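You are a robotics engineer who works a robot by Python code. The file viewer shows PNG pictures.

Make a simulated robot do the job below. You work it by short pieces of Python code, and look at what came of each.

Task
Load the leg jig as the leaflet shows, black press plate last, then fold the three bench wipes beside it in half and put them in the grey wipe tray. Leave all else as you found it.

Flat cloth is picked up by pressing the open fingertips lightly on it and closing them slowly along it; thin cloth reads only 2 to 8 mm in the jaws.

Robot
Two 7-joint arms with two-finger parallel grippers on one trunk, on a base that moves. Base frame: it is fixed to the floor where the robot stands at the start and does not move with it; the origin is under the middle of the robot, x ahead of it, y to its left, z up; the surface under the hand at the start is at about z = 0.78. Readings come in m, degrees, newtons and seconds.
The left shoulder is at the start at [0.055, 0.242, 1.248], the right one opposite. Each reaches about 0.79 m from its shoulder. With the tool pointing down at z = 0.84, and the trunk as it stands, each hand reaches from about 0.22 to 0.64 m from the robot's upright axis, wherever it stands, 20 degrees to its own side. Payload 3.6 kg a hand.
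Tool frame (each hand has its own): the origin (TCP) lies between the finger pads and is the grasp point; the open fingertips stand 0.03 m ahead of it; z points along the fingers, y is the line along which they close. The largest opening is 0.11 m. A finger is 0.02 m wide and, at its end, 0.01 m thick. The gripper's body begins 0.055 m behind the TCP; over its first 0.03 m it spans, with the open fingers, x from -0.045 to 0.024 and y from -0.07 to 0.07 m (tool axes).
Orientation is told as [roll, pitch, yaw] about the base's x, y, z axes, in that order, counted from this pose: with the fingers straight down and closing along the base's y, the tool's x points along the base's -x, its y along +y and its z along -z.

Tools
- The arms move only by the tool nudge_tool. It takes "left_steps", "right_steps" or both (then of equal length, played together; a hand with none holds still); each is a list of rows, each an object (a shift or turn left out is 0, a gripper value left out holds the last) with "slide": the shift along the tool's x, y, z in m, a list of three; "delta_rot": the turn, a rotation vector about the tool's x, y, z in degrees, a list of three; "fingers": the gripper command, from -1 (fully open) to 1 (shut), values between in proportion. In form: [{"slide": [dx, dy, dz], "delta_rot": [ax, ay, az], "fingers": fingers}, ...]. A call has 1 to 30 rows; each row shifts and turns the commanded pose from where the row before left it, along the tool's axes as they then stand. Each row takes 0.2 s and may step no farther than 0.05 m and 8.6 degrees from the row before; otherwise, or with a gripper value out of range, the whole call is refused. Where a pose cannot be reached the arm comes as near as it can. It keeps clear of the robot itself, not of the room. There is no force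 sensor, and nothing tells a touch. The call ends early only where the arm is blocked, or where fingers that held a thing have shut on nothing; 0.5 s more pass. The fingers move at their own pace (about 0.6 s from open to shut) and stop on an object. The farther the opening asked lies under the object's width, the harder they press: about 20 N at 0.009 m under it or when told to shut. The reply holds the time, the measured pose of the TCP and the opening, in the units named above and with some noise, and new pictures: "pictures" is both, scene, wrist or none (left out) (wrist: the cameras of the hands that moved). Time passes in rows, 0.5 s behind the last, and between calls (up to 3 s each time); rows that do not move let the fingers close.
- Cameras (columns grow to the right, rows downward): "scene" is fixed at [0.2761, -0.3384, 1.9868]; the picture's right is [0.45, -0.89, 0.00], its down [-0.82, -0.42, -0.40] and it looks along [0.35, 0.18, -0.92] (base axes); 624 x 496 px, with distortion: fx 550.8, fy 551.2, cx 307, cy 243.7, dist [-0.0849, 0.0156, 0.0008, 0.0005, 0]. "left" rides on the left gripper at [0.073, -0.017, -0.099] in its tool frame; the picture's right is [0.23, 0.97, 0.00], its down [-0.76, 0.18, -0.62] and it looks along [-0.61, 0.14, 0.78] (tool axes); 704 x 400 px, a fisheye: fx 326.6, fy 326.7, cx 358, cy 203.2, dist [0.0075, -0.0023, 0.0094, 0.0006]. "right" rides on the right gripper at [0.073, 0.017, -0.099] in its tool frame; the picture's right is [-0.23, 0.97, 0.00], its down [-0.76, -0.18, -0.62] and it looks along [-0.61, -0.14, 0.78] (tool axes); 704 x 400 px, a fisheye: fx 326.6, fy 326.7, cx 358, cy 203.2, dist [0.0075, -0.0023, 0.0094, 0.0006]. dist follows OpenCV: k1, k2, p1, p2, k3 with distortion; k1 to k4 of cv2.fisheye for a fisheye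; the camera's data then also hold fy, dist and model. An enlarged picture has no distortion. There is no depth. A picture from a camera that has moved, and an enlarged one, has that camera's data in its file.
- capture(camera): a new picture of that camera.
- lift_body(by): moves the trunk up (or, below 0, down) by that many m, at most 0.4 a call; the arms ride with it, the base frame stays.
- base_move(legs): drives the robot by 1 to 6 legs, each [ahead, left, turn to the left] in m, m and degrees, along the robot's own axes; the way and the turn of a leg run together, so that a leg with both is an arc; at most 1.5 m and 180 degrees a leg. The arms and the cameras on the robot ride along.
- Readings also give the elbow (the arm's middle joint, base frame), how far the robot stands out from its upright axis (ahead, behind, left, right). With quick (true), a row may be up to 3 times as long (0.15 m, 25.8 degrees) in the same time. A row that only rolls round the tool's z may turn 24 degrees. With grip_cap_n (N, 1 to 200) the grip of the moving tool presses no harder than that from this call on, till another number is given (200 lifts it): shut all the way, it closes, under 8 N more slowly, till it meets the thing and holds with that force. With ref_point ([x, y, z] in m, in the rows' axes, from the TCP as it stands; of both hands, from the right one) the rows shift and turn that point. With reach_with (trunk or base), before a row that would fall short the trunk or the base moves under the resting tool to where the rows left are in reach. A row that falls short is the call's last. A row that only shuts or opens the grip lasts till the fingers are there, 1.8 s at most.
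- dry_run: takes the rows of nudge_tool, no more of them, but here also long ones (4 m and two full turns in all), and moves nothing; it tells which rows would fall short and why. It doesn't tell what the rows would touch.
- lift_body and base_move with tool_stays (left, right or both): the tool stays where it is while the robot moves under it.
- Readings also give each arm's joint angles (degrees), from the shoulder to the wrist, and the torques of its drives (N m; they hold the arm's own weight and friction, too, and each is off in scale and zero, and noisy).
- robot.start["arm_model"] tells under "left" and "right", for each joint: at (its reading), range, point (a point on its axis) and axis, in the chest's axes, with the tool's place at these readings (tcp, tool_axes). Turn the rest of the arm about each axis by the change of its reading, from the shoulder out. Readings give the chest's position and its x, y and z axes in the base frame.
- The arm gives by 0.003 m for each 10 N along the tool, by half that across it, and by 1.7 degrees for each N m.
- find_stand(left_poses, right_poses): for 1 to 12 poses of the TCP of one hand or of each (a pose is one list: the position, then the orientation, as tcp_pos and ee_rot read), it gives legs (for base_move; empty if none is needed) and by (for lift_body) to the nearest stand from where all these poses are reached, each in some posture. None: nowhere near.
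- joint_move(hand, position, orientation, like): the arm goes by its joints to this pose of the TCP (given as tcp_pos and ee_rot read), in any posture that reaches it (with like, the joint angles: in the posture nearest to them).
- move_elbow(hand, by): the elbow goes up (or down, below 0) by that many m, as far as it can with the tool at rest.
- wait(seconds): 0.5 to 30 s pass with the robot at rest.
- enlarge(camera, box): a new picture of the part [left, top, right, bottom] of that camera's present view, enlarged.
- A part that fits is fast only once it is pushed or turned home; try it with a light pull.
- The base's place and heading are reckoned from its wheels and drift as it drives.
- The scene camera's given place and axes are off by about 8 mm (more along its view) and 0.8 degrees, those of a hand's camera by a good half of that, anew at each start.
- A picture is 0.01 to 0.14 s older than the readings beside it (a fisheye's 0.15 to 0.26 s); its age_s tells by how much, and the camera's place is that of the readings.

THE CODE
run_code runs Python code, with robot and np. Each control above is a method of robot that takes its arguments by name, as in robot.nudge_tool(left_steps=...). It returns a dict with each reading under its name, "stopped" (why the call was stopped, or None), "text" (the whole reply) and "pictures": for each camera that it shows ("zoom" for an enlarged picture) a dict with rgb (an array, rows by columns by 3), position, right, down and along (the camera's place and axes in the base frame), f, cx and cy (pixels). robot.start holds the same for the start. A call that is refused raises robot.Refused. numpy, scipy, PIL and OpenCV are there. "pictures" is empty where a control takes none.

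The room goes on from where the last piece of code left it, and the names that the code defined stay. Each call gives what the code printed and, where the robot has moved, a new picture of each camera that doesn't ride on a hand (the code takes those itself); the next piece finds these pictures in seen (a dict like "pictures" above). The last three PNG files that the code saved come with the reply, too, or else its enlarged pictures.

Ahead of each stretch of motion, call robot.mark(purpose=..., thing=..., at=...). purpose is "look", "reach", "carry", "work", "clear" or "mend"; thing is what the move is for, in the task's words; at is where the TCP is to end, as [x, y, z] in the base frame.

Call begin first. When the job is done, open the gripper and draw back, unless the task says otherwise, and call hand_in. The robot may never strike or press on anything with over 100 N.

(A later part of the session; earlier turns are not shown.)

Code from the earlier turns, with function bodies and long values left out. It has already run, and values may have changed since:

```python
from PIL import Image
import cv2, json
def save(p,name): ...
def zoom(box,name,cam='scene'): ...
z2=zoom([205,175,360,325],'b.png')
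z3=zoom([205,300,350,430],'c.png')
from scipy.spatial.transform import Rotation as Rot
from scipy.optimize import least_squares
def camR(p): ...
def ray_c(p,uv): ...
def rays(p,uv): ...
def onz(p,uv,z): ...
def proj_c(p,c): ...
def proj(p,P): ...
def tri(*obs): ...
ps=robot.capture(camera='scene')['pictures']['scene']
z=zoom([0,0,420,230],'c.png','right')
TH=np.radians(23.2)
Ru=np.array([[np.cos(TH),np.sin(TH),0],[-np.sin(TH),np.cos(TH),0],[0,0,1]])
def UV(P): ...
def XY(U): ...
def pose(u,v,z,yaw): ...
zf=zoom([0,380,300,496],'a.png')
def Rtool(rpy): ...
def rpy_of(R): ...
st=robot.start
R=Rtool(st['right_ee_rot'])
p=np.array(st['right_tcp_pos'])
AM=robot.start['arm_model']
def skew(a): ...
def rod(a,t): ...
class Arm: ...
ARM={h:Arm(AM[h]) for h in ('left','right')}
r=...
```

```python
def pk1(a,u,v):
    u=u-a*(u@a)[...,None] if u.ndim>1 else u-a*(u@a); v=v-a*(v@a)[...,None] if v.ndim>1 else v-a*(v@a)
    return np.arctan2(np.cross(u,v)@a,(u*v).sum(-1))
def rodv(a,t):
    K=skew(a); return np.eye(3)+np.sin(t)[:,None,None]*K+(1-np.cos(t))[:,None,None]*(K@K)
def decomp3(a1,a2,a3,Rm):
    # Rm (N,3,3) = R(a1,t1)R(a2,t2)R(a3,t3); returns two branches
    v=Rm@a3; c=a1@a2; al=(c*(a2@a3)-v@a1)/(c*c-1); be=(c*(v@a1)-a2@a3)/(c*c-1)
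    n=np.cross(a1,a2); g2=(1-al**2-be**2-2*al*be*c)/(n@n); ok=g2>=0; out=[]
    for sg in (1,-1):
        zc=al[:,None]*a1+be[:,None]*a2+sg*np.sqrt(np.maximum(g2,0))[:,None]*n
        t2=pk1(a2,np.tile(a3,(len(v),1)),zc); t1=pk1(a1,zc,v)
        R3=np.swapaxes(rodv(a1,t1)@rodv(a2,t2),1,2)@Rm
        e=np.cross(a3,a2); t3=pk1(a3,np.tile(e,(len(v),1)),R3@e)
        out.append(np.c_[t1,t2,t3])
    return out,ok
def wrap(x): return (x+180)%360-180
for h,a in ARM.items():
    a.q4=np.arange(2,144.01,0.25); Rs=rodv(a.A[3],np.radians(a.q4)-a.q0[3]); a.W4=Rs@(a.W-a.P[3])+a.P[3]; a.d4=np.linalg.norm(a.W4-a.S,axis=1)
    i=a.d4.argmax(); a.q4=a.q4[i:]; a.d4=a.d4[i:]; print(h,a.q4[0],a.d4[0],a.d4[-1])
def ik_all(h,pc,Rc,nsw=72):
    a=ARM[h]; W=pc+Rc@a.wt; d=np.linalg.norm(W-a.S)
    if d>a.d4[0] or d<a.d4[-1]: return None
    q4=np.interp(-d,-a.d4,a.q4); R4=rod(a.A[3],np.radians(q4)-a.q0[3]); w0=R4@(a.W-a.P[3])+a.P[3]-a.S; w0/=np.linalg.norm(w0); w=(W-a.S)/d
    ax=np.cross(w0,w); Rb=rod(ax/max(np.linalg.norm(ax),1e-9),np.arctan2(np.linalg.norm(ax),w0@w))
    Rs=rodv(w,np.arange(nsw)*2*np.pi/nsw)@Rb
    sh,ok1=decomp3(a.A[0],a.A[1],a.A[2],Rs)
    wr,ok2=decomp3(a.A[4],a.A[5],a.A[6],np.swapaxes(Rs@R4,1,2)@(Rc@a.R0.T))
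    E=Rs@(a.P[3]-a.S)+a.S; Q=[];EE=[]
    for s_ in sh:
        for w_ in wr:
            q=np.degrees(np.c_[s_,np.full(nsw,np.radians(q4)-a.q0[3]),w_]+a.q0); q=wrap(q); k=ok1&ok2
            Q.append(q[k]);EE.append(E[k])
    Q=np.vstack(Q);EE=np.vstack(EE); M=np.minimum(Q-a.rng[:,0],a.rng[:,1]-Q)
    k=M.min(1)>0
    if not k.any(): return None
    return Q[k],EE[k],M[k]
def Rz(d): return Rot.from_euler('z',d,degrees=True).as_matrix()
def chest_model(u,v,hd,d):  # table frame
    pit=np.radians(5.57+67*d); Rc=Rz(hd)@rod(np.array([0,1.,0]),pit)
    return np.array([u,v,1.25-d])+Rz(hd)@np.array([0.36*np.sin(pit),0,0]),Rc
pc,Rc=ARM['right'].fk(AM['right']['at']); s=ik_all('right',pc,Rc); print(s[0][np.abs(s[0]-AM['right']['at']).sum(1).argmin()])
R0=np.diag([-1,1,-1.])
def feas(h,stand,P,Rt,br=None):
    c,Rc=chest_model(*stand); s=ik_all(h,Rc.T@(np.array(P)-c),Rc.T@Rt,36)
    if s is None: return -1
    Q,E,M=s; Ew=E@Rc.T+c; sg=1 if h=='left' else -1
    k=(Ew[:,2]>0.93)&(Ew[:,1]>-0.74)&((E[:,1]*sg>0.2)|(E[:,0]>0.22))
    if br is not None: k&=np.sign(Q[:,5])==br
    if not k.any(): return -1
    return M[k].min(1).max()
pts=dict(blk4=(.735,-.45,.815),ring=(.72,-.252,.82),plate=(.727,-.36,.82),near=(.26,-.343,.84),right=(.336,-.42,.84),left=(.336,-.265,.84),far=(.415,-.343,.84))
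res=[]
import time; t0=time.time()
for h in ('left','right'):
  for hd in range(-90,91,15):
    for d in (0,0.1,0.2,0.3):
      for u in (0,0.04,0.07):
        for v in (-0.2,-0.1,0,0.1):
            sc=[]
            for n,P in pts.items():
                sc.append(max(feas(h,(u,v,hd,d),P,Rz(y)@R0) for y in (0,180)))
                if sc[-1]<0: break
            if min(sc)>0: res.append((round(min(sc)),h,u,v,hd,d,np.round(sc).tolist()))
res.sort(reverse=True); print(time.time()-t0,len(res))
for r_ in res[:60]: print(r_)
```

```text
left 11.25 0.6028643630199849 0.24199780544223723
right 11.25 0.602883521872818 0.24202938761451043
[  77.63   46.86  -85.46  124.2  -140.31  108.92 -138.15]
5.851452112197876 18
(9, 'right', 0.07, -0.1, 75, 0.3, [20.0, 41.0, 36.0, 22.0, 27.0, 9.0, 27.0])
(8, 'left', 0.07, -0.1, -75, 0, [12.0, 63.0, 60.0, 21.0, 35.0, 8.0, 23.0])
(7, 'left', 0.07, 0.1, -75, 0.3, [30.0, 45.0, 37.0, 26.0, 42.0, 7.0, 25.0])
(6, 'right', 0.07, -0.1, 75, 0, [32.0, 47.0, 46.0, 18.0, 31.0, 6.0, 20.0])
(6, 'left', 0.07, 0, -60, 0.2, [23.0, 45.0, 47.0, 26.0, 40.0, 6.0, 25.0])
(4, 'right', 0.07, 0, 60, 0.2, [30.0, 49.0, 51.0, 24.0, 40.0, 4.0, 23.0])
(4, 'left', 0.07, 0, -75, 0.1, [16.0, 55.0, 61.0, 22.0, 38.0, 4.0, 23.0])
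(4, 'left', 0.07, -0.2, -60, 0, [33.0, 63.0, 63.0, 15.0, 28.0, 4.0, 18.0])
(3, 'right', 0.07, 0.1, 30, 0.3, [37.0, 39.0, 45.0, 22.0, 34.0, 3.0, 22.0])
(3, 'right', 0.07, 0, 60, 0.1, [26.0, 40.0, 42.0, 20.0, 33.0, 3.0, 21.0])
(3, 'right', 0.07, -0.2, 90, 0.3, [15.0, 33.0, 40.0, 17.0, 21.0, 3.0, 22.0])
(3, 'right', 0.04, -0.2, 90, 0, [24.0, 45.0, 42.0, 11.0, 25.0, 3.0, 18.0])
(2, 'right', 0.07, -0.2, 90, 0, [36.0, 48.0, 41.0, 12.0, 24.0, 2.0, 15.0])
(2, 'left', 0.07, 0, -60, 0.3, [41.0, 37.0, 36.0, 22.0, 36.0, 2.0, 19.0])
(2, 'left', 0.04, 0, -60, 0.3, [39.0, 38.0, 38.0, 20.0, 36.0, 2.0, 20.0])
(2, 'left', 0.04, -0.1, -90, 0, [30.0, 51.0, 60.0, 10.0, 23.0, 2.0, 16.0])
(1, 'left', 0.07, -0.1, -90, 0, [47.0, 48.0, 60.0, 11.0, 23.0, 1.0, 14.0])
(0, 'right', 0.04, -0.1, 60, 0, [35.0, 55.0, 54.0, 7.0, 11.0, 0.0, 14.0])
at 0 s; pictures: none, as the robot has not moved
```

```python
zr2=zoom([100,0,704,40],'b.png','right')
print({k:v for k,v in zr2.items() if k!='rgb'})
im=zf['rgb'].copy()
th=np.linspace(0,2*np.pi,100)
for rr,zz,col in [(0.1,0.78,(255,0,0)),(0.1,0.4,(255,255,0)),(0.15,0.3,(0,255,255)),(0.28,0.1,(255,0,255))]:
    uv=proj(zf,np.c_[rr*np.cos(th),rr*np.sin(th),np.full(100,zz)])
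    cv2.polylines(im,[uv.astype(np.int32)],False,col,1)
Image.fromarray(im).save('a.png')
```

```text
{'position': array([ 0.2995, -0.1592,  1.0772]), 'right': array([0.228 , 0.9737, 0.0024]), 'down': array([ 0.7567, -0.1788,  0.6288]), 'along': array([ 0.6127, -0.1415, -0.7775]), 'f': 210.5, 'cx': 252.4, 'cy': 451.3, 'age_s': 0.249}
at 0 s; pictures: b.png, a.png
```

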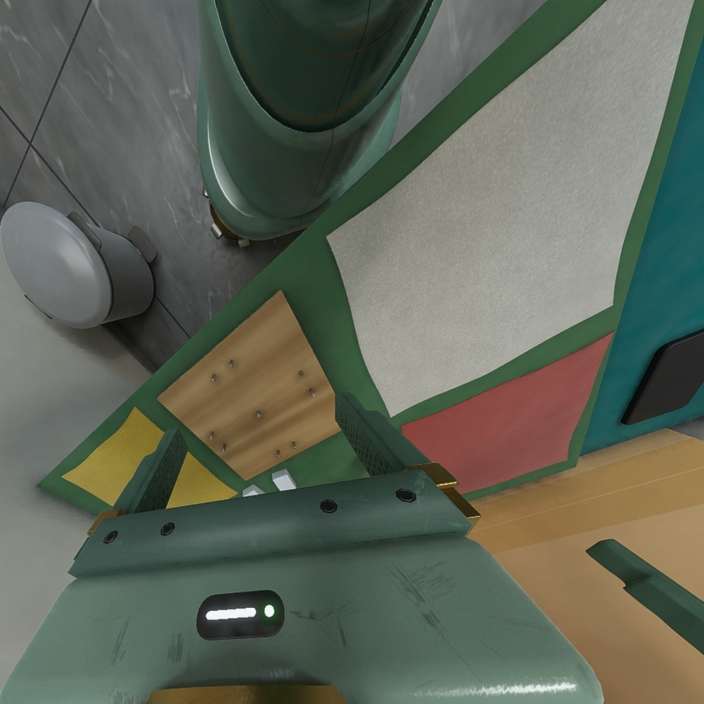

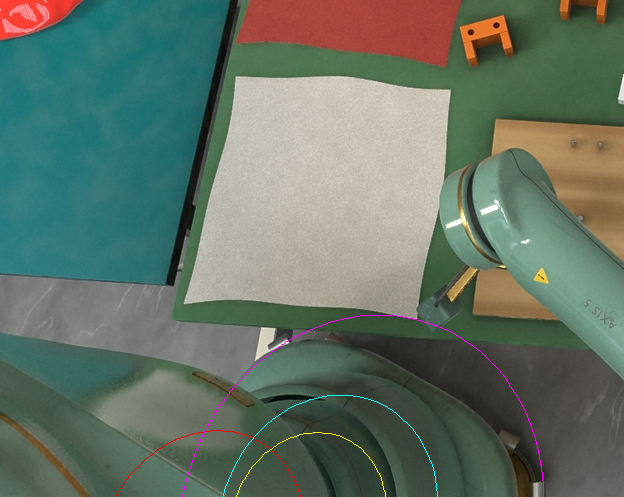

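```python
for uv in [(213,0),(222,40),(440,0),(425,45),(203,20),(203,70),(442,10)]:
    d=rays(zr2,uv)[0]; o=zr2['position']; t=-(o[:2]@d[:2])/(d[:2]@d[:2]); P=o+t*d; print(uv,P,np.hypot(*P[:2]))
zl2=zoom([0,0,704,10],'b.png','left')
print({k:v for k,v in zl2.items() if k!='rgb'})
im=zl2['rgb'].copy()
for rr,zz,col in [(0.11,0.78,(255,0,0)),(0.11,0.6,(255,255,0)),(0.11,0.4,(0,255,255)),(0.28,0.1,(255,0,255))]:
    uv=proj(zl2,np.c_[rr*np.cos(th),rr*np.sin(th),np.full(100,zz)])
    cv2.polylines(im,[uv.astype(np.int32)],False,col,1)
Image.fromarray(im).save('b.png')
```

```text
(213, 0) [-0.008  -0.1418  0.4559] 0.1420368350664248
(222, 40) [-0.0102 -0.1361  0.3859] 0.13643810296200726
(440, 0) [0.1202 0.0874 0.6052] 0.14865961679129902
(425, 45) [0.1355 0.0894 0.5836] 0.16233619095301738
(203, 20) [ 0.0006 -0.1603  0.4541] 0.1603267033430322
(203, 70) [ 0.01   -0.1757  0.3933] 0.17596448710216722
(442, 10) [0.128  0.0886 0.6099] 0.15568188673128383
{'position': array([0.4632, 0.1358, 1.1122]), 'right': array([-0.2337,  0.9723,  0.0046]), 'down': array([0.763 , 0.1804, 0.6207]), 'along': array([ 0.6027,  0.1485, -0.7841]), 'f': 164.1, 'cx': 351.9, 'cy': 351.9, 'age_s': 0.162}
at 0 s; pictures: b.png
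```

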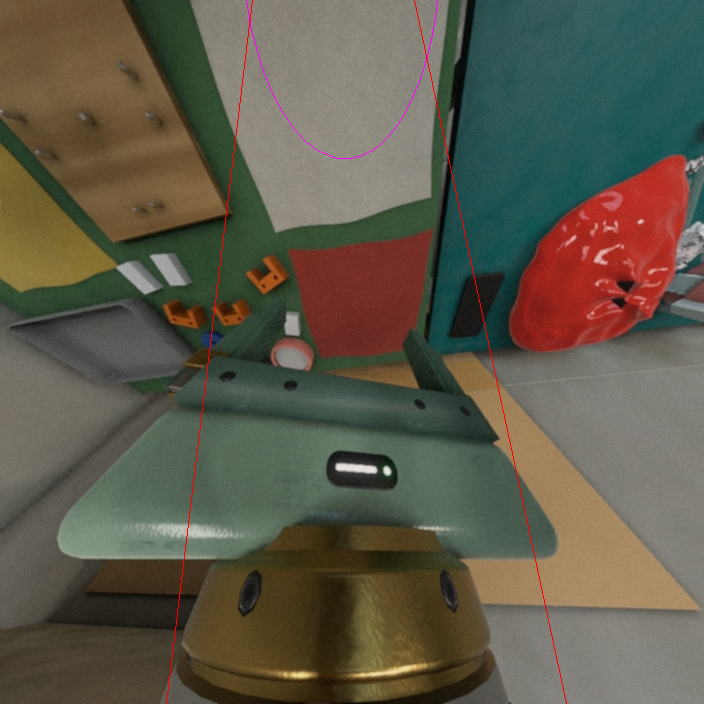

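```python
zs1=zoom([255,220,350,290],'a.png')
zl1=zoom([45,55,165,175],'b.png','left')
zr1=zoom([280,60,460,230],'c.png','right')
```

```text
at 0 s; pictures: a.png, b.png, c.png
```

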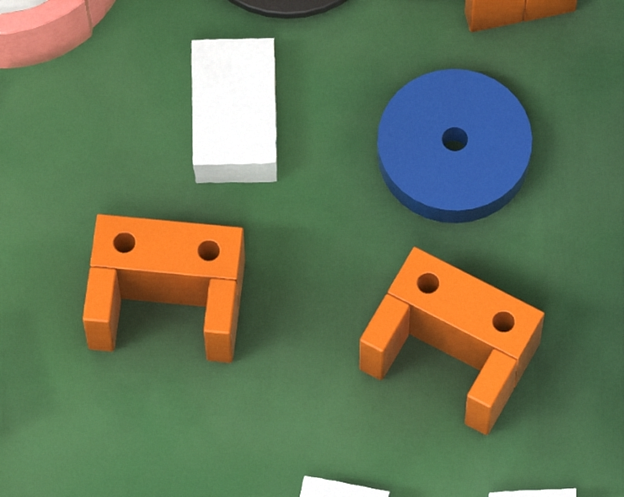

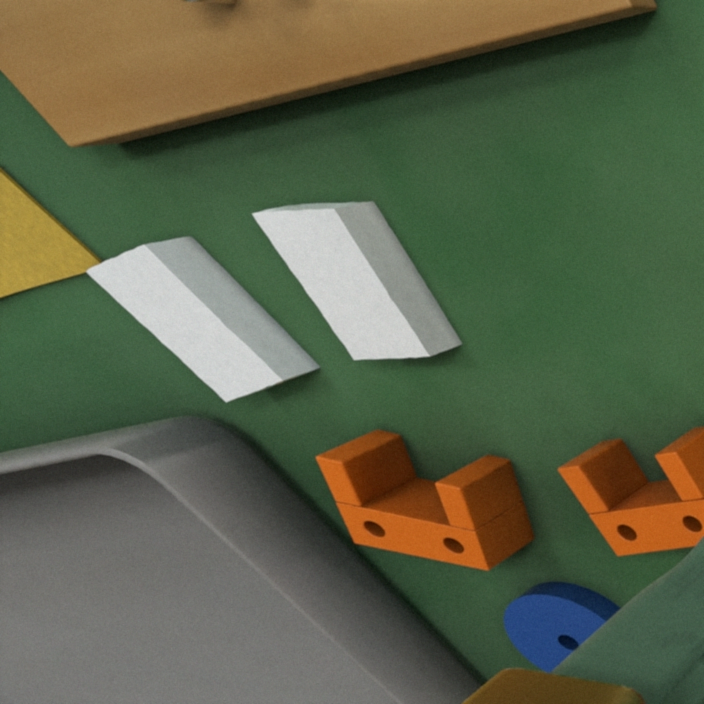

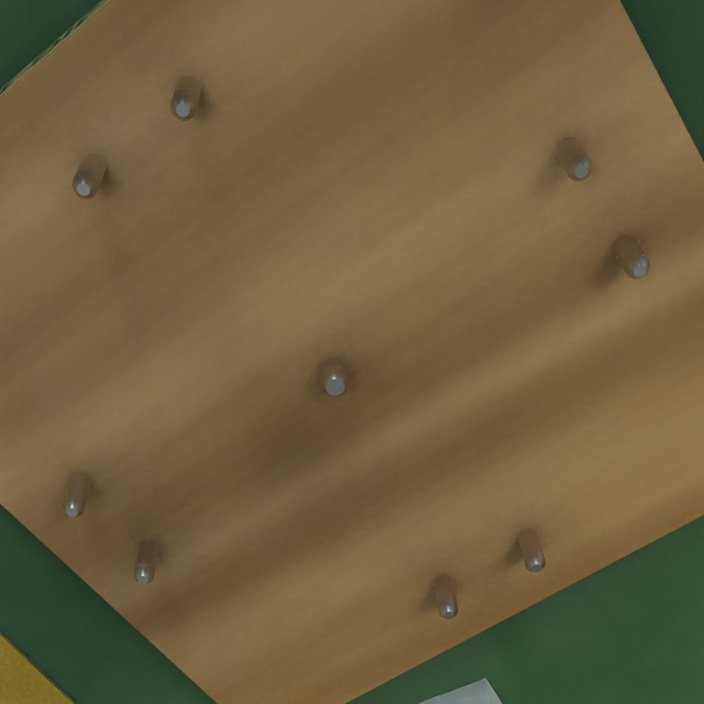

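```python
zl0=zoom([30,20,300,250],'b.png','left'); zr0=zoom([200,0,520,270],'a.png','right')
obs={ # name:[(pic,cam,uv)]
'b3hR':[(zs1,0,(503,321)),(zl1,1,(374,528))],'b3hL':[(zs1,0,(428,283)),(zl1,1,(454,545))],
'b3BL':[(zs1,0,(415,248)),(zl1,1,(487,570))],'b3BR':[(zs1,0,(543,313)),(zl1,1,(356,543))],
'b2hR':[(zs1,0,(208.5,250)),(zl1,1,(627,532))],'b2hL':[(zs1,0,(124,242.5)),(zl1,1,(692,523))],
'disch':[(zs1,0,(454.5,138.5)),(zl1,1,(568,642))],
'b1hL':[(z2,0,(116,336)),(zl0,1,(500,503))],'b1hR':[(z2,0,(158,325)),(zl0,1,(478,519))],
'pFL':[(z3,0,(302,121)),(zl0,1,(275,372)),(zr1,2,(536,566))],'pFR':[(z3,0,(353,125)),(zl0,1,(243,381)),(zr1,2,(449,612))],
'pRF':[(z3,0,(459,244)),(zl0,1,(65,277)),(zr1,2,(143,579))],'pRN':[(z3,0,(456,297)),(zr1,2,(72,511))],
'pC':[(z3,0,(316,262)),(zl0,1,(148,210)),(zr1,2,(335,386))],
'pLF':[(zl0,1,(267,207)),(zr1,2,(640,268))],'pLN':[(zl0,1,(217,117)),(zr1,2,(581,169))],
'bFR':[(z3,0,(509,98)),(zl1,1,(73,146)),(zr0,2,(328,590))],'bFL':[(z3,0,(155,77)),(zl0,1,(412,390))],
'bNL':[(z3,0,(111,446)),(zr0,2,(423,78))],
'l3NR':[(z2,0,(404,452)),(zl1,1,(252,212))],'l3FR':[(z2,0,(418,386)),(zl1,1,(355,360))],'l3FL':[(z2,0,(374,380)),(zl1,1,(429,356))],
'l4FR':[(z2,0,(512,386)),(zl1,1,(227,402))],'l4NR':[(z2,0,(516,455)),(zl1,1,(88,272))],
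'wFR':[(z3,0,(70,21)),(zl0,1,(501,421))],'yFL':[(z3,0,(583,58)),(zr0,2,(308,625))],'rNR':[(z2,0,(75,394)),(zl0,1,(523,453))],
}
def corr(p,x):
    q=dict(p); Rm=Rot.from_rotvec(x[3:]).as_matrix(); q['position']=np.array(p['position'])+x[:3]
    for k in('right','down','along'): q[k]=Rm@np.array(p[k])
    return q
names=list(obs); X0=np.array([tri(*[(p_,uv) for p_,c,uv in obs[n]])[0] for n in names])
sig=np.array([[.006,.006,.008,.01,.01,.01],[.004]*3+[.006]*3,[.004]*3+[.006]*3])
def f(x):
    C=x[:18].reshape(3,6); X=x[18:].reshape(-1,3); r=[(C/sig).ravel()]
    for n,P in zip(names,X):
        for p_,c,uv in obs[n]: r.append((proj(corr(p_,C[c]),P)[0]-uv)/1.0)
    r.append([(X[names.index(n)][2]-X[names.index('wFR')][2])/0.0005 for n in('yFL','rNR')])
    return np.concatenate(r)
sol=least_squares(f,np.r_[np.zeros(18),X0.ravel()],loss='soft_l1'); C0=sol.x[:18].reshape(3,6); X=sol.x[18:].reshape(-1,3); print(C0,np.std(sol.fun))
PT=dict(zip(names,X))
for n in names: print(n,PT[n],UV(PT[n]))
```

```text
[[ 0.0022  0.0002 -0.0031 -0.0008 -0.0009 -0.0001]
 [ 0.0014  0.0012  0.0038  0.0003 -0.0067 -0.0018]
 [-0.0027 -0.0013 -0.0024  0.0029  0.0121  0.0019]] 0.5614215933738106
b3hR [ 0.7079 -0.184   0.806 ] [ 0.5782 -0.448   0.806 ]
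b3hL [ 0.7091 -0.1542  0.8056] [ 0.591  -0.4211  0.8056]
b3BL [ 0.7189 -0.1442  0.806 ] [ 0.604  -0.4158  0.806 ]
b3BR [ 0.7176 -0.195   0.8054] [ 0.5827 -0.4619  0.8054]
b2hR [ 0.6849 -0.08    0.8061] [ 0.598  -0.3434  0.8061]
b2hL [ 0.6739 -0.0522  0.8063] [ 0.5988 -0.3135  0.8063]
disch [ 0.7701 -0.1351  0.7885] [ 0.6546 -0.4275  0.7885]
b1hL [0.5728 0.0247 0.8059] [ 0.5362 -0.2029  0.8059]
b1hR [0.5929 0.0028 0.8068] [ 0.546  -0.231   0.8068]
pFL [ 0.5131 -0.1401  0.8051] [ 0.4165 -0.3309  0.8051]
pFR [ 0.5249 -0.1675  0.8048] [ 0.4165 -0.3607  0.8048]
pRF [ 0.4912 -0.2531  0.8055] [ 0.3518 -0.4262  0.8055]
pRN [ 0.4636 -0.2651  0.8054] [ 0.3217 -0.4263  0.8054]
pC [ 0.4455 -0.1854  0.7987] [ 0.3364 -0.3459  0.7987]
pLF [ 0.4271 -0.1059  0.8056] [ 0.3509 -0.2656  0.8056]
pLN [ 0.3998 -0.1179  0.8054] [ 0.321  -0.2658  0.8054]
bFR [ 0.5835 -0.24    0.7886] [ 0.4418 -0.4504  0.7886]
bFL [ 0.5005 -0.0476  0.7899] [ 0.4412 -0.2409  0.7899]
bNL [ 0.3075 -0.132   0.798 ] [ 0.2307 -0.2424  0.798 ]
l3NR [ 0.5908 -0.1883  0.7917] [ 0.4688 -0.4058  0.7917]
l3FR [ 0.6389 -0.1749  0.7921] [ 0.5183 -0.4125  0.7921]
l3FL [ 0.6299 -0.1457  0.7929] [ 0.5215 -0.3821  0.7929]
l4FR [ 0.6692 -0.2323  0.7914] [ 0.5236 -0.4772  0.7914]
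l4NR [ 0.6262 -0.2559  0.7916] [ 0.4747 -0.4819  0.7916]
wFR [0.5089 0.0187 0.7773] [ 0.4751 -0.1833  0.7773]
yFL [ 0.6292 -0.2679  0.7774] [ 0.4728 -0.4941  0.7774]
rNR [0.5301 0.0376 0.7772] [ 0.502  -0.1743  0.7772]
at 0 s; pictures: b.png, a.png
```

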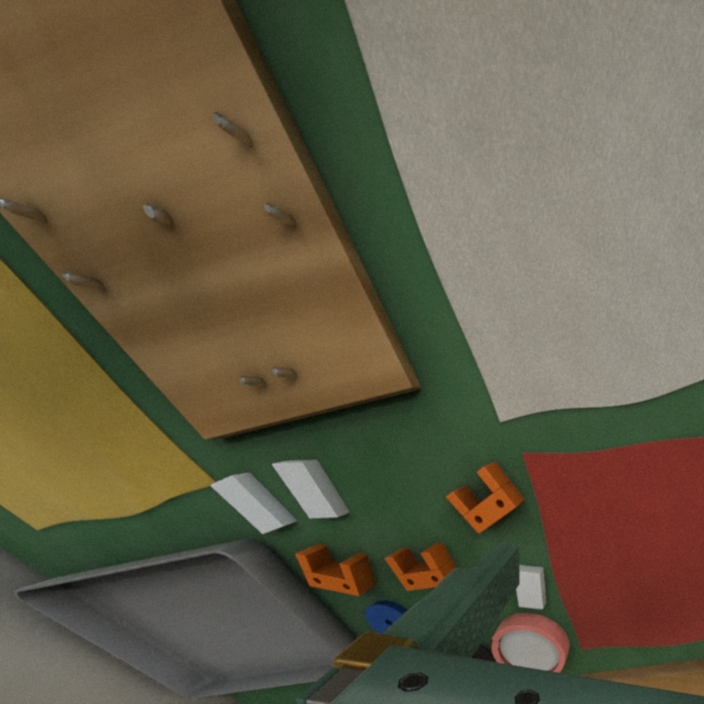

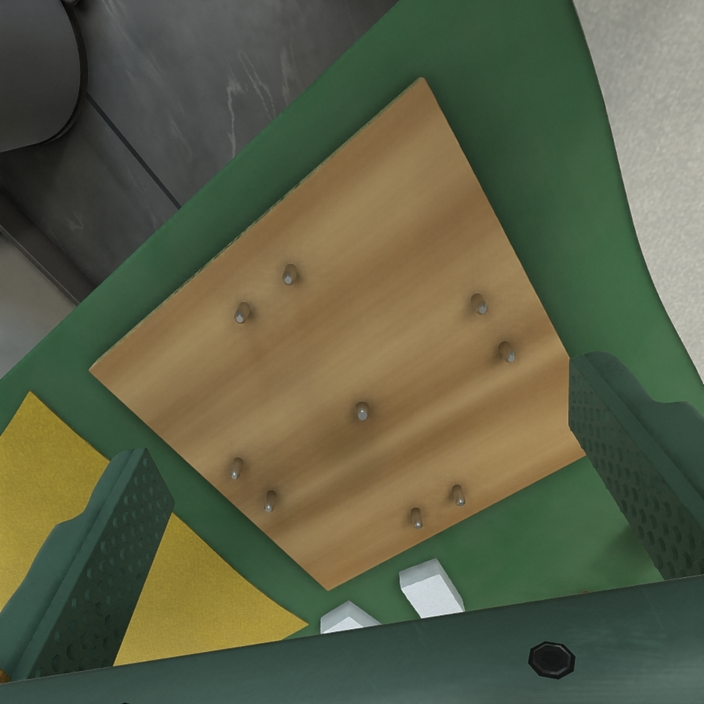

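```python
def Ry(d): return Rot.from_euler('y',d,degrees=True).as_matrix()
def Rx(d): return Rot.from_euler('x',d,degrees=True).as_matrix()
def tR(yaw,tilt=0): # tilt>0: fingers point away from the camera side (camera lower)
    return Rz(yaw)@Ry(-tilt)@R0
print(tR(0,35)[:,2], tR(0,35)@[0.073,0,-0.099])
def best(h,stand,P,Rt,br):
    c,Rc=chest_model(*stand); s=ik_all(h,Rc.T@(np.array(P)-c),Rc.T@Rt,48)
    if s is None: return None
    Q,E,M=s; Ew=E@Rc.T+c; sg=1 if h=='left' else -1
    k=(Ew[:,2]>0.95)&(Ew[:,1]>-0.74)&((E[:,1]*sg>0.25))&(np.sign(Q[:,5])==br)
    if not k.any(): return None
    i=M[k].min(1).argmax(); return Q[k][i],Ew[k][i],M[k][i].min()
BC=np.array([0.3364,-0.346])
for stand in [(0.02,-0.2,10,0),(0.02,-0.17,25,0)]:
    print(stand)
    for n,P,d in [('disc',(.654,-.4275,.81),0.05),('blk1',(.535,-.22,.82),0),('blk2',(.59,-.33,.82),0),('blk4',(.735,-.45,.82),.15),('ring',(.72,-.252,.82),.15),('cen',(*BC,.83),0),('near',(BC[0]-.075,BC[1],.83),0),('far',(BC[0]+.075,BC[1],.83),0),('left',(BC[0],BC[1]+.075,.83),0),('right',(BC[0],BC[1]-.075,.83),0)]:
        for br in (1,-1):
            out=[]
            for y in range(-270,90,30):
                b=best('right',stand[:3]+(d,),P,tR(y),br); out.append('    --   ' if b is None else '%4d/%2d  '%(b[0][6],b[2]))
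            print('%5s %2d'%(n,br),''.join(out))
print(list(range(-270,90,30)))
```

```text
[ 0.5736  0.     -0.8192] [-0.1166  0.      0.0392]
(0.02, -0.2, 10, 0)
 disc  1   98/46    68/46    38/46     8/46   -21/46   -51/46   -81/46  -111/46  -138/33   137/26   107/26   128/43  
 disc -1  -33/55   -63/55   -93/55  -122/49  -152/19   153/18   135/33   116/55    86/55    56/55    26/55    -3/55  
 blk1  1  134/37   104/38    74/38    44/38    14/38   -15/38   -45/38   -75/38  -105/38  -132/37  -157/14   153/15  
 blk1 -1    0/41   -30/41   -60/41   -90/41  -120/41  -150/21   169/ 2   142/28   119/41    89/41    59/41    29/41  
 blk2  1  118/45    88/45    58/45    28/45    -1/45   -31/45   -61/45   -91/45  -121/45  -148/23   126/15   142/29  
 blk2 -1  -19/51   -49/51   -79/52  -109/52  -138/33  -168/ 3   147/24   129/42   100/51    70/51    40/51    10/51  
 blk4  1   86/45    56/45    26/45    -3/45   -33/45   -63/45   -93/45  -123/45   147/24   119/26   142/29   116/45  
 blk4 -1  -35/49   -65/49   -95/49  -122/49  -150/21   149/21   138/33   114/49    84/49    54/49    24/49    -5/49  
 ring  1  100/38    70/38    40/38    10/38   -19/38   -49/38   -79/38  -109/38  -136/35  -165/ 6   155/16   130/38  
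 ring -1  -18/38   -48/38   -78/38  -108/38  -134/36  -164/ 7   150/19   131/38   101/38    71/38    41/38    11/38  
  cen  1   80/18    50/18    20/18    -9/18   -39/18   -69/18   -99/18  -129/18   -66/15   -96/15   140/18   110/18  
  cen -1   27/18    -2/18   -32/18   -62/18   -92/18  -122/18  -152/18   157/14   147/18   117/18    87/18    57/18  
 near  1   99/ 8    69/ 8    39/ 8     9/ 8   -20/ 8   -50/ 8   -80/ 8  -110/ 8  -140/ 8   162/ 8   159/ 8   129/ 8  
 near -1   41/ 8    11/ 8   -18/ 8   -48/ 8   -78/ 8  -108/ 8  -138/ 8   160/ 8   161/ 8   131/ 8   101/ 8    71/ 8  
  far  1  147/18   129/26    99/26    69/26    39/26     9/26   -20/26   -50/26   -80/26  -110/26  -140/26   105/15  
  far -1   14/31   -15/31   -45/31   -75/31  -105/31  -135/31  -161/10   151/20   134/31   104/31    74/31    44/31  
 left  1   94/18    64/18   123/20    93/20    63/20    33/20     3/20   -26/20   -56/20   -86/20  -116/20  -146/20  
 left -1   36/24     6/24   -23/24   -53/24   -83/24  -113/24  -143/24  -162/ 7   145/24   126/24    96/24    66/24  
right  1   66/16    36/16     6/16   -23/16   -53/16   -83/16  -113/16  -143/16   -72/13   146/16   126/16    96/16  
right -1   13/16   -16/16   -46/16   -76/16  -106/16  -136/16  -157/13   154/16   133/16   103/16    73/16    43/16  
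(0.02, -0.17, 25, 0)
 disc  1  104/49    74/49    44/49    14/49   -15/49   -45/49   -75/49  -105/49  -133/37   109/29    79/29   131/40  
 disc -1  -30/66   -60/66   -90/66  -119/52   116/22   145/26   141/30   117/54    89/66    59/66    29/66     0/66  
 blk1  1  144/27   118/36    88/36    58/36    28/36    -1/36   -31/36   -61/36   -91/36  -121/36   124/27    94/27  
 blk1 -1    8/51   -21/51   -51/51   -81/51  -111/51  -141/30   166/ 5   141/29   124/47    98/51    68/51    38/51  
 blk2  1  128/41    98/41    68/41    38/41     8/41   -21/41   -51/41   -81/41  -111/41  -141/30   109/29    79/29  
 blk2 -1  -13/59   -43/59   -73/59  -103/59  -133/38  -163/ 8   140/27   130/41   106/59    76/59    46/59    16/59  
 blk4  1   87/49    57/49    27/49    -2/49   -32/49   -62/49   -92/49  -122/49   122/30    92/30    62/30   117/49  
 blk4 -1  -31/54   -61/54   -91/54  -121/50   125/29   127/30   139/32   118/53    88/54    58/54    28/54    -1/54  
 ring  1  113/45    83/45    53/45    23/45    -6/45   -36/45   -66/45   -96/45  -126/45  -152/19   158/13   137/31  
 ring -1   -5/54   -35/54   -65/54   -95/54  -123/47  -150/21   158/13   137/34   114/54    84/54    54/54    24/54  
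  cen  1   77/ 8    47/ 8    17/ 8   -12/ 8   -42/ 8   -72/ 8  -102/ 8  -132/ 8  -162/ 8   157/ 8   137/ 8   107/ 8  
  cen -1   29/ 8     0/ 8   -30/ 8   -60/ 8   -90/ 8  -120/ 8  -150/ 8   162/ 8   149/ 8   119/ 8    89/ 8    59/ 8  
 near  1  118/ 0    88/ 0    58/ 0    28/ 0    -1/ 0   -31/ 0   -61/ 0   -91/ 0  -121/ 0  -151/ 0   170/ 0   148/ 0  
 near -1   47/ 0    17/ 0   -12/ 0   -42/ 0   -72/ 0  -102/ 0  -132/ 0  -162/ 0   167/ 0   137/ 0   107/ 0    77/ 0  
  far  1   65/18   134/18   104/18    74/18    44/18    14/18   -15/18   -45/18   -75/18  -105/18  -135/18    95/18  
  far -1   15/19   -14/19   -44/19   -74/19  -104/19  -134/19  -159/12   151/19   135/19   105/19    75/19    45/19  
 left  1   98/11    68/11    38/11     8/11   -21/11   -51/11   -81/11  -111/11  -141/11  -161/ 7   158/11   128/11  
 left -1   42/11    12/11   -17/11   -47/11   -77/11  -107/11  -137/11   158/11   159/11   132/11   102/11    72/11  
right  1   52/ 9    22/ 9    -7/ 9   -37/ 9   -67/ 9   -97/ 9  -127/ 9  -157/ 9   162/ 9   142/ 9   112/ 9    82/ 9  
right -1   12/ 9   -17/ 9   -47/ 9   -77/ 9  -107/ 9  -137/ 9   160/ 9   158/ 9   132/ 9   102/ 9    72/ 9    42/ 9  
[-270, -240, -210, -180, -150, -120, -90, -60, -30, 0, 30, 60]
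at 0 s; pictures: none, as the robot has not moved
```

```python
r=robot.capture(camera='right'); print(r.keys()); 
for i in range(4):
    r=robot.capture(camera='right'); q=r['pictures']['right']; print(q['position'],q['along'],q['right'])
def twist(D,th):
    t=np.radians(th); s=np.sinc(t/2/np.pi); return (Rz(-th/2)[:2,:2]@np.array(D))/s
Dt=XY([0.015,-0.2,0])[:2]; D1=XY([0.0,-0.07,0])[:2]
l1=list(twist(D1,5))+[5]; l2=list(twist(Rz(-5)[:2,:2]@(Dt-D1),28))+[28]
print(l1,l2)
robot.mark(purpose='reach',thing='blue disc of the leg jig',at=[float(x) for x in XY([0.654,-0.4275,0.81])])
r=robot.base_move(legs=[[float(x) for x in l1],[float(x) for x in l2]]); print(r['text']); last=r
```

```text
dict_keys(['stopped', 'text', 'taken', 'pictures'])
[ 0.2995 -0.1592  1.0772] [ 0.6127 -0.1415 -0.7775] [0.228  0.9737 0.0024]
[ 0.2995 -0.1592  1.0772] [ 0.6127 -0.1415 -0.7775] [0.228  0.9737 0.0024]
[ 0.2995 -0.1592  1.0772] [ 0.6127 -0.1415 -0.7775] [0.228  0.9737 0.0024]
[ 0.2995 -0.1592  1.0772] [ 0.6127 -0.1415 -0.7775] [0.228  0.9737 0.0024]
[np.float64(0.02475109208134094), np.float64(-0.06550186456400232), 5] [np.float64(0.02472599362470367), np.float64(-0.12984047882692037), 28]
clock: 2.5
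left_tcp_pos: [0.4608, 0.2398, 1.0135]
left_ee_rot: [0.2, 0.3, 33.3]
left_gripper_width: 0.11
left_joint angles: [74.7, 25.6, -65.2, 81.8, 114.6, -128.0, 96.1]
left_joint torques: [17.31, -0.06, 7.72, 0.96, 0.13, 0.09, -0.17]
left_elbow: [0.182, 0.2961, 1.1551]
right_tcp_pos: [0.5026, -0.1242, 0.9791]
right_ee_rot: [0.0, -0.3, 32.9]
right_gripper_width: 0.11
right_joint angles: [77.7, 46.8, -85.5, 124.1, -140.3, 108.9, -138.2]
right_joint torques: [11.85, 1.57, 6.3, 1.5, -0.02, -0.13, 0.04]
right_elbow: [0.572, -0.4062, 1.178]
trunk travel left (down, up): [-0.363, 0.4]
robot x, y, heading: [0.0952, -0.1791, 32.9]
stands out: [0.59, 0.28, 0.43, 0.51]
chest position: [0.1237, -0.1606, 1.25]
chest axes: [[0.8362, 0.5397, -0.0974], [-0.5423, 0.8402, -0.0003], [0.0816, 0.053, 0.9952]]
at 2 s; pictures: scene
```

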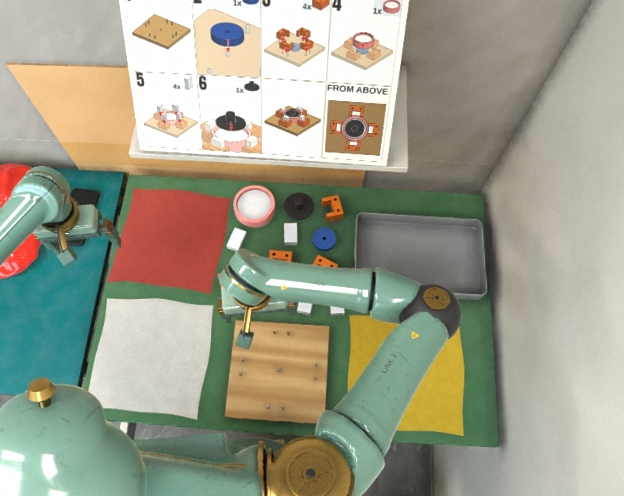

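```python
LOG=[]
def snap(cam='right'):
    return robot.capture(camera=cam)['pictures'][cam]
pr=snap(); save(pr,'a.png')
print({k:v for k,v in pr.items() if k!='rgb'})
zb=zoom([250,0,470,140],'b.png','right'); print({k:v for k,v in zb.items() if k!='rgb'})
zsb=zoom([215,310,340,430],'c.png')
```

```text
{'position': array([ 0.4313, -0.1509,  1.0773]), 'right': array([-0.3363,  0.9417,  0.0009]), 'down': array([0.7331, 0.2612, 0.628 ]), 'along': array([ 0.5911,  0.212 , -0.7783]), 'f': 326.6, 'cx': 358.0, 'cy': 203.2, 'fy': 326.7, 'dist': array([ 0.0075, -0.0023,  0.0094,  0.0006]), 'model': 'fisheye', 'age_s': 0.244}
{'position': array([ 0.4313, -0.1509,  1.0773]), 'right': array([-0.3363,  0.9417,  0.0009]), 'down': array([0.7331, 0.2612, 0.628 ]), 'along': array([ 0.5911,  0.212 , -0.7783]), 'f': 870.6, 'cx': 344.9, 'cy': 762.8, 'age_s': 0.244}
at 2 s; pictures: a.png, b.png, c.png
```

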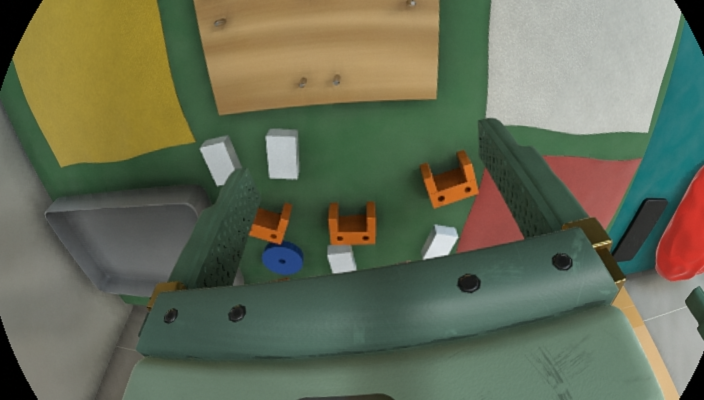

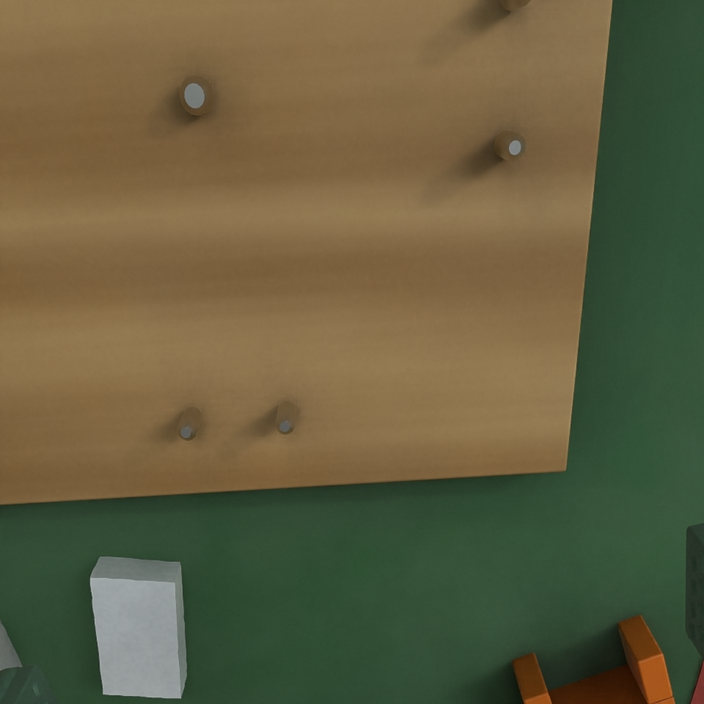

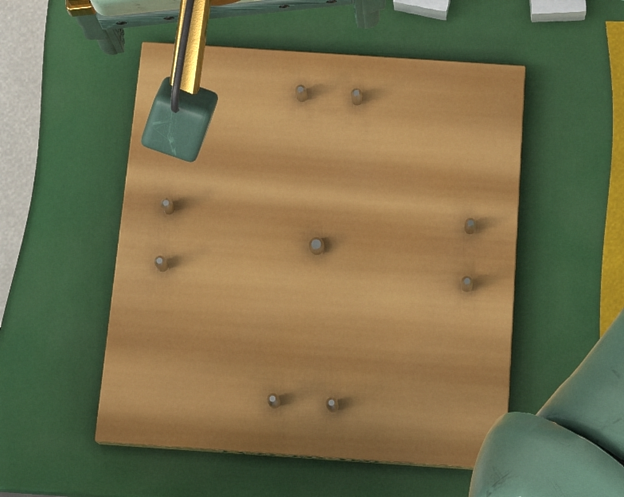

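```python
fz1=zoom([185,150,285,270],'a.png','right')
fz2=zoom([460,100,580,230],'b.png','right')
CAMP={'right':np.array([0.073,0.017,-0.099]),'left':np.array([0.073,-0.017,-0.099])}
Rt=Rtool(last['right_ee_rot']); pt=np.array(last['right_tcp_pos'])
print(Rt.T@(pr['position']-pt), Rt.T@camR(pr))
for nm,zz,sg in (('a.png',fz1,-1),('b.png',fz2,1)):
    im=zz['rgb'].copy(); im=np.clip(im*1.6,0,255).astype(np.uint8)
    P=np.array([[0.01,sg*0.055,-0.02],[0.01,sg*0.055,0.03],[-0.01,sg*0.055,0.03],[-0.01,sg*0.055,-0.02]])
    uv=proj(zz,P@Rt.T+pt); cv2.polylines(im,[uv.round().astype(np.int32)],False,(255,0,0),1); print(uv)
    Image.fromarray(im).save(nm)
```

```text
[ 0.0739  0.0163 -0.0986] [[-0.2291 -0.7607 -0.6073]
 [ 0.9734 -0.1789 -0.1431]
 [ 0.0002 -0.624   0.7814]]
[[204.7026 502.2907]
 [427.4205  94.0524]
 [523.3449 271.9525]
 [353.2868 696.446 ]]
[[313.6051 444.7427]
 [ 92.6635 156.5408]
 [ 91.0653 332.227 ]
 [286.2935 651.9229]]
at 2 s; pictures: a.png, b.png
```

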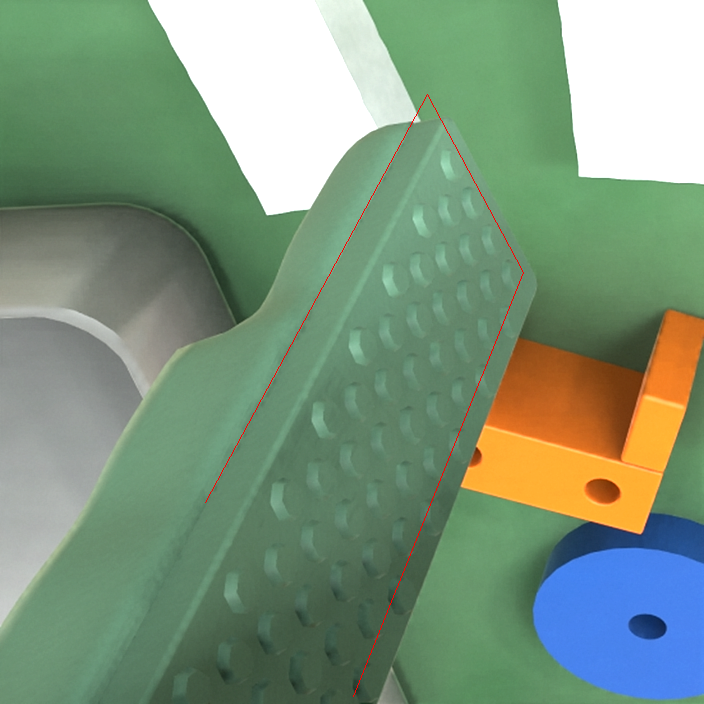

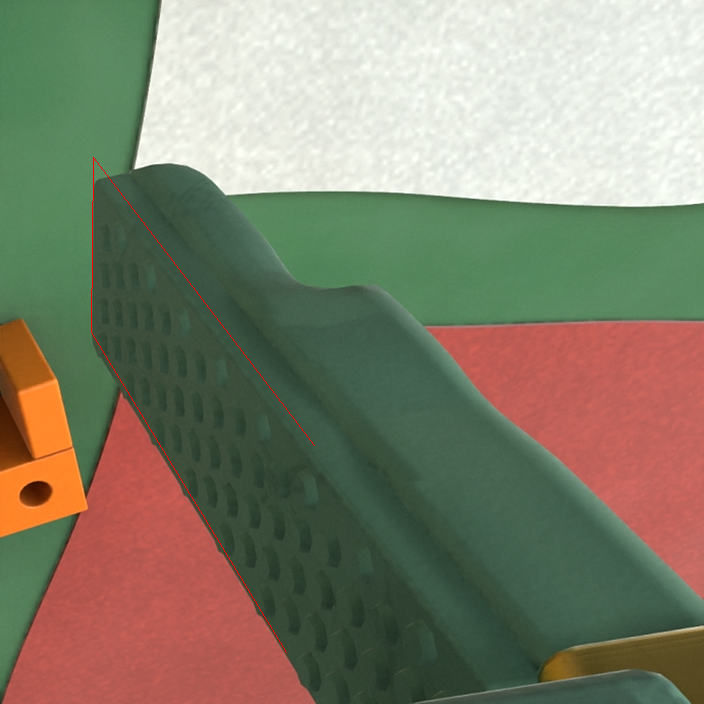

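```python
from scipy.ndimage import map_coordinates, gaussian_filter1d, gaussian_filter
def toUV(p):
    q=dict(p); q['position']=UV(p['position'])
    for k in('right','down','along'): q[k]=UV(p[k])
    return q
def setpose(p,pos,Rm):
    q=dict(p); q['position']=np.array(pos); q['right'],q['down'],q['along']=Rm.T; return q
def Tof(p):
    T=np.eye(4); T[:3,:3]=camR(p); T[:3,3]=p['position']; return T
def T6(x):
    T=np.eye(4); T[:3,:3]=Rot.from_rotvec(x[3:6]).as_matrix(); T[:3,3]=x[:3]; return T
def withT(p,T): return setpose(p,T[:3,3],T[:3,:3])
def rect(p,C,half,res=0.0001,ax=None):
    # top-down rectified patch (u up, v left) of plane through C
    n=int(2*half/res); g=(np.arange(n)-(n-1)/2)*res; a,b=np.meshgrid(g,g)
    e1,e2=(np.array([-1.,0,0]),np.array([0,-1.,0])) if ax is None else ax
    P=np.array(C)+b[...,None]*e1+a[...,None]*e2
    uv=proj(p,P.reshape(-1,3)).reshape(n,n,2).astype(np.float32)
    return cv2.remap(p['rgb'],uv[...,0],uv[...,1],cv2.INTER_CUBIC),P
def circ_find(p,C,r,kind,search=0.004):
    res=0.0001; half=search+2*r+0.001
    im,P=rect(p,C,half,res); f=im.astype(np.float32)+1
    if kind=='pin': g=(f[...,2]-f[...,0])/f.sum(2)*3+0.3*np.log(f.sum(2))
    else: g=-np.log(f.max(2))
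    k=int(r/res*1.45)+1; yy,xx=np.mgrid[-k:k+1,-k:k+1]; rr=np.hypot(xx,yy)*res
    w=0.3*r; K=np.where(np.abs(rr-r)<w*1.4,-np.tanh((rr-r)/(0.08*r+0.00008))*np.exp(-((rr-r)/w)**2),0); K[K>0]/=K[K>0].sum(); K[K<0]/=-K[K<0].sum()
    s=cv2.filter2D(g.astype(np.float32),-1,K.astype(np.float32)); n=len(s); yy,xx=np.mgrid[:n,:n]
    s2=np.where(np.hypot(xx-(n-1)/2,yy-(n-1)/2)*res<search,s,-9); i,j=np.unravel_index(s2.argmax(),s.shape)
    di=0.5*(s[i-1,j]-s[i+1,j])/(s[i-1,j]-2*s[i,j]+s[i+1,j]-1e-9); dj=0.5*(s[i,j-1]-s[i,j+1])/(s[i,j-1]-2*s[i,j]+s[i,j+1]-1e-9)
    Pc=P[i,j]+np.clip(di,-1,1)*res*np.array([-1,0,0])+np.clip(dj,-1,1)*res*np.array([0,-1,0])
    vis=cv2.circle(im.copy(),(int(j*16),int(i*16)),int(r/res*16),(255,0,0),1,cv2.LINE_AA,4)
    return Pc,float(s[i,j]),cv2.resize(vis,(140,140),interpolation=cv2.INTER_AREA)
def zoom_at(cam,fish,P,hp):
    u,v=proj(fish,P)[0]; W,H=(624,496) if cam=='scene' else (704,400)
    if not(0<u<W and -45<v<H): return None
    if v<hp: 
        hp=max(hp,(8-v)*1.5+hp*0.5); box=[u-hp,0,u+hp,max(v+hp*0.3,4)]
    else: box=[u-hp,v-hp,u+hp,v+hp]
    box=[max(0,box[0]),max(0,box[1]),min(W,box[2]),min(H,box[3])]
    z=robot.enlarge(camera=cam,box=[float(b) for b in box])['pictures']['zoom']
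    return withT(z,Tof(fish))
def tile(ims,name,labels=None,cols=6):
    ims=[i.copy() for i in ims]
    if labels: 
        for i,l in zip(ims,labels): cv2.putText(i,l,(2,12),0,0.4,(255,255,0),1)
    while len(ims)%cols and len(ims)>cols: ims.append(np.zeros_like(ims[0]))
    Image.fromarray(np.vstack([np.hstack(ims[k:k+cols]) for k in range(0,len(ims),cols)])).save(name)
ZT=0.7768; ZB=ZT+0.012
LM={}
bc=np.array([0.3364,-0.346,0]); Rb=Rz(0.15)
for n,(a,b) in dict(pFL=(.08,.015),pFR=(.08,-.015),pNL=(-.08,.015),pNR=(-.08,-.015),pLF=(.015,.08),pLN=(-.015,.08),pRF=(.015,-.08),pRN=(-.015,-.08)).items():
    LM[n]=[bc+Rb@[a,b,0.8053],0.0017,'pin']
LM['pC']=[bc+[0,0,0.7987],0.00275,'pin']
for n in ('b1hL','b1hR','b2hL','b2hR','b3hL','b3hR'): LM[n]=[UV(PT[n]),0.004,'hole']
LM['disch']=[UV(PT['disch']),0.0045,'hole']
sc=toUV(corr(ps,C0[0]))
zc_=toUV(corr(z2,C0[0]))
LM['b4hF']=[onz(zc_,(486,81),0.806),0.004,'hole']; LM['b4hN']=[onz(zc_,(497,117),0.806),0.004,'hole']
def measure(cam,fish,names,search=0.004,hp=30,thr=0.1,name='m.png'):
    out={};vs=[];ls=[]
    for n in names:
        P,r,kind=LM[n]; z=zoom_at(cam,fish,P,hp)
        if z is None: continue
        uv=proj(z,P)[0]
        if not(10<uv[0]<z['rgb'].shape[1]-10 and 10<uv[1]<z['rgb'].shape[0]-10): continue
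        Pc,s,v=circ_find(z,P,r,kind,search); vs.append(v); ls.append('%s %.2f'%(n,s))
        if s>thr:
            c=camR(fish).T@(Pc-fish['position']); out[n]=c/np.linalg.norm(c)
    if vs: tile(vs,name,ls)
    return out
mS=measure('scene',sc,list(LM),hp=45,name='a.png')
fish=toUV(corr(pr,np.r_[C0[2][:3],Rz(33)@C0[2][3:]]))
m1=measure('right',fish,list(LM),search=0.009,name='b.png')
```

```text
at 2 s; pictures: a.png, b.png
```

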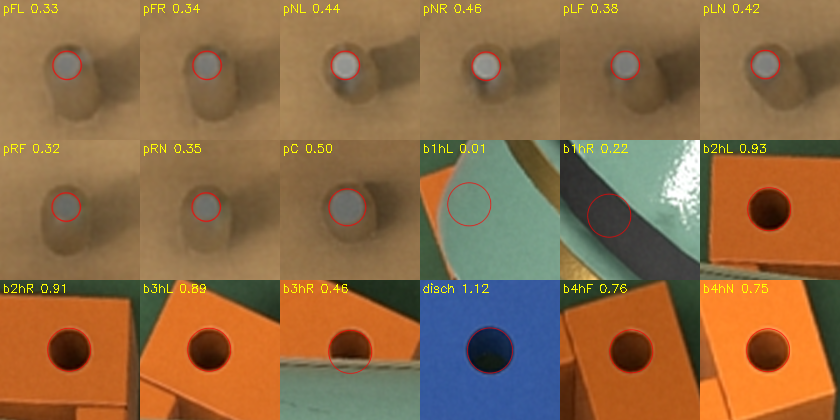

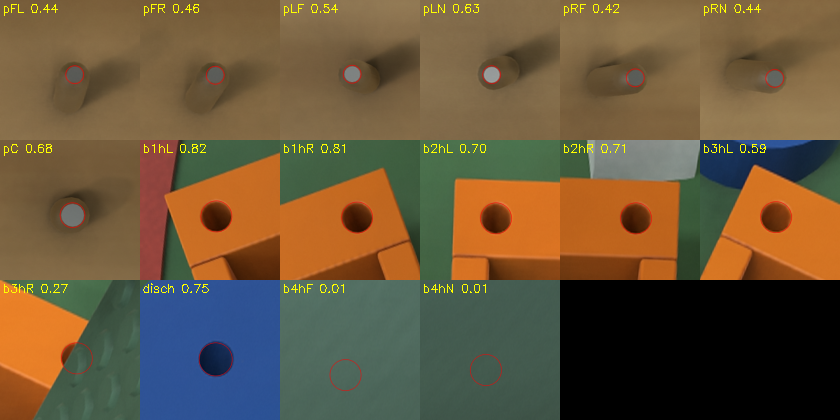

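```python
for k in ('b1hR','b3hR'): mS.pop(k,None)
m1.pop('b3hR',None)
for n in LM:
    if 'h' in n and n!='disch': LM[n][1]=0.0038
LM['disch'][1]=0.0043
def meas_stored(z,names,search=0.004):
    out={};vs=[]
    for n in names:
        P,r,kind=LM[n]; Pc,s,v=circ_find(z,P,r,kind,search); vs.append(v); c=camR(z).T@(Pc-z['position']); out[n]=c/np.linalg.norm(c)
    return out,vs
pins=[n for n in LM if n[0]=='p']
m0,v1=meas_stored(toUV(corr(zr1,C0[2])),pins)
ml,v2=meas_stored(toUV(corr(zl0,C0[1])),['pFL','pFR','pLF','pLN','pC','pRF','b1hL','b1hR'])
ml2,v3=meas_stored(toUV(corr(zl1,C0[1])),['b3hL','b3hR','b2hR','b2hL','disch']); ml.update(ml2)
m2,v4=meas_stored(zc_,['b1hL','b1hR','b3hR']); mS.update(m2)
tile(v1+v2+v3+v4,'a.png',cols=7)
def Ttool(r,h):
    T=np.eye(4); T[:3,:3]=Ru@Rtool(r[h+'_ee_rot']); T[:3,3]=UV(r[h+'_tcp_pos']); return T
def Tchest(r):
    T=np.eye(4); U,S,Vt=np.linalg.svd(np.array(r['chest axes']).T); T[:3,:3]=Ru@U@Vt; T[:3,3]=UV(r['chest position']); return T
def Tfk(r,h,q=None):
    p_,R_=ARM[h].fk(r[h+'_joint angles'] if q is None else q); T=np.eye(4); T[:3,:3]=R_; T[:3,3]=p_; return Tchest(r)@T
def d6(T): return np.r_[T[:3,3],Rot.from_matrix(T[:3,:3]).as_rotvec()]
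def show6(x): return 'mm %s deg %s'%(np.round(x[:3]*1000,2),np.round(np.degrees(x[3:]),2))
inv=np.linalg.inv
for r_,p_ in ((st,zr1),(last,pr)):
    print(show6(d6(inv(Ttool(r_,'right'))@Tfk(r_,'right'))))
    print(inv(Ttool(r_,'right'))@Tof(toUV(p_)))
print(inv(Ttool(st,'left'))@Tof(toUV(zl0)))
```

```text
mm [ 0.7 -0.5 -0.1] deg [0.08 0.04 0.04]
[[-0.228  -0.7611 -0.6073  0.0729]
 [ 0.9737 -0.1777 -0.1429  0.0162]
 [ 0.0009 -0.6238  0.7815 -0.0987]
 [ 0.      0.      0.      1.    ]]
mm [ 0.25 -0.36 -0.52] deg [-0.01 -0.14  0.  ]
[[-0.2291 -0.7607 -0.6073  0.0739]
 [ 0.9734 -0.1789 -0.1431  0.0163]
 [ 0.0002 -0.624   0.7814 -0.0986]
 [ 0.      0.      0.      1.    ]]
[[ 0.2252 -0.7613 -0.608   0.0738]
 [ 0.9743  0.177   0.1392 -0.0169]
 [ 0.0017 -0.6238  0.7816 -0.0983]
 [ 0.      0.      0.      1.    ]]
at 2 s; pictures: a.png
```

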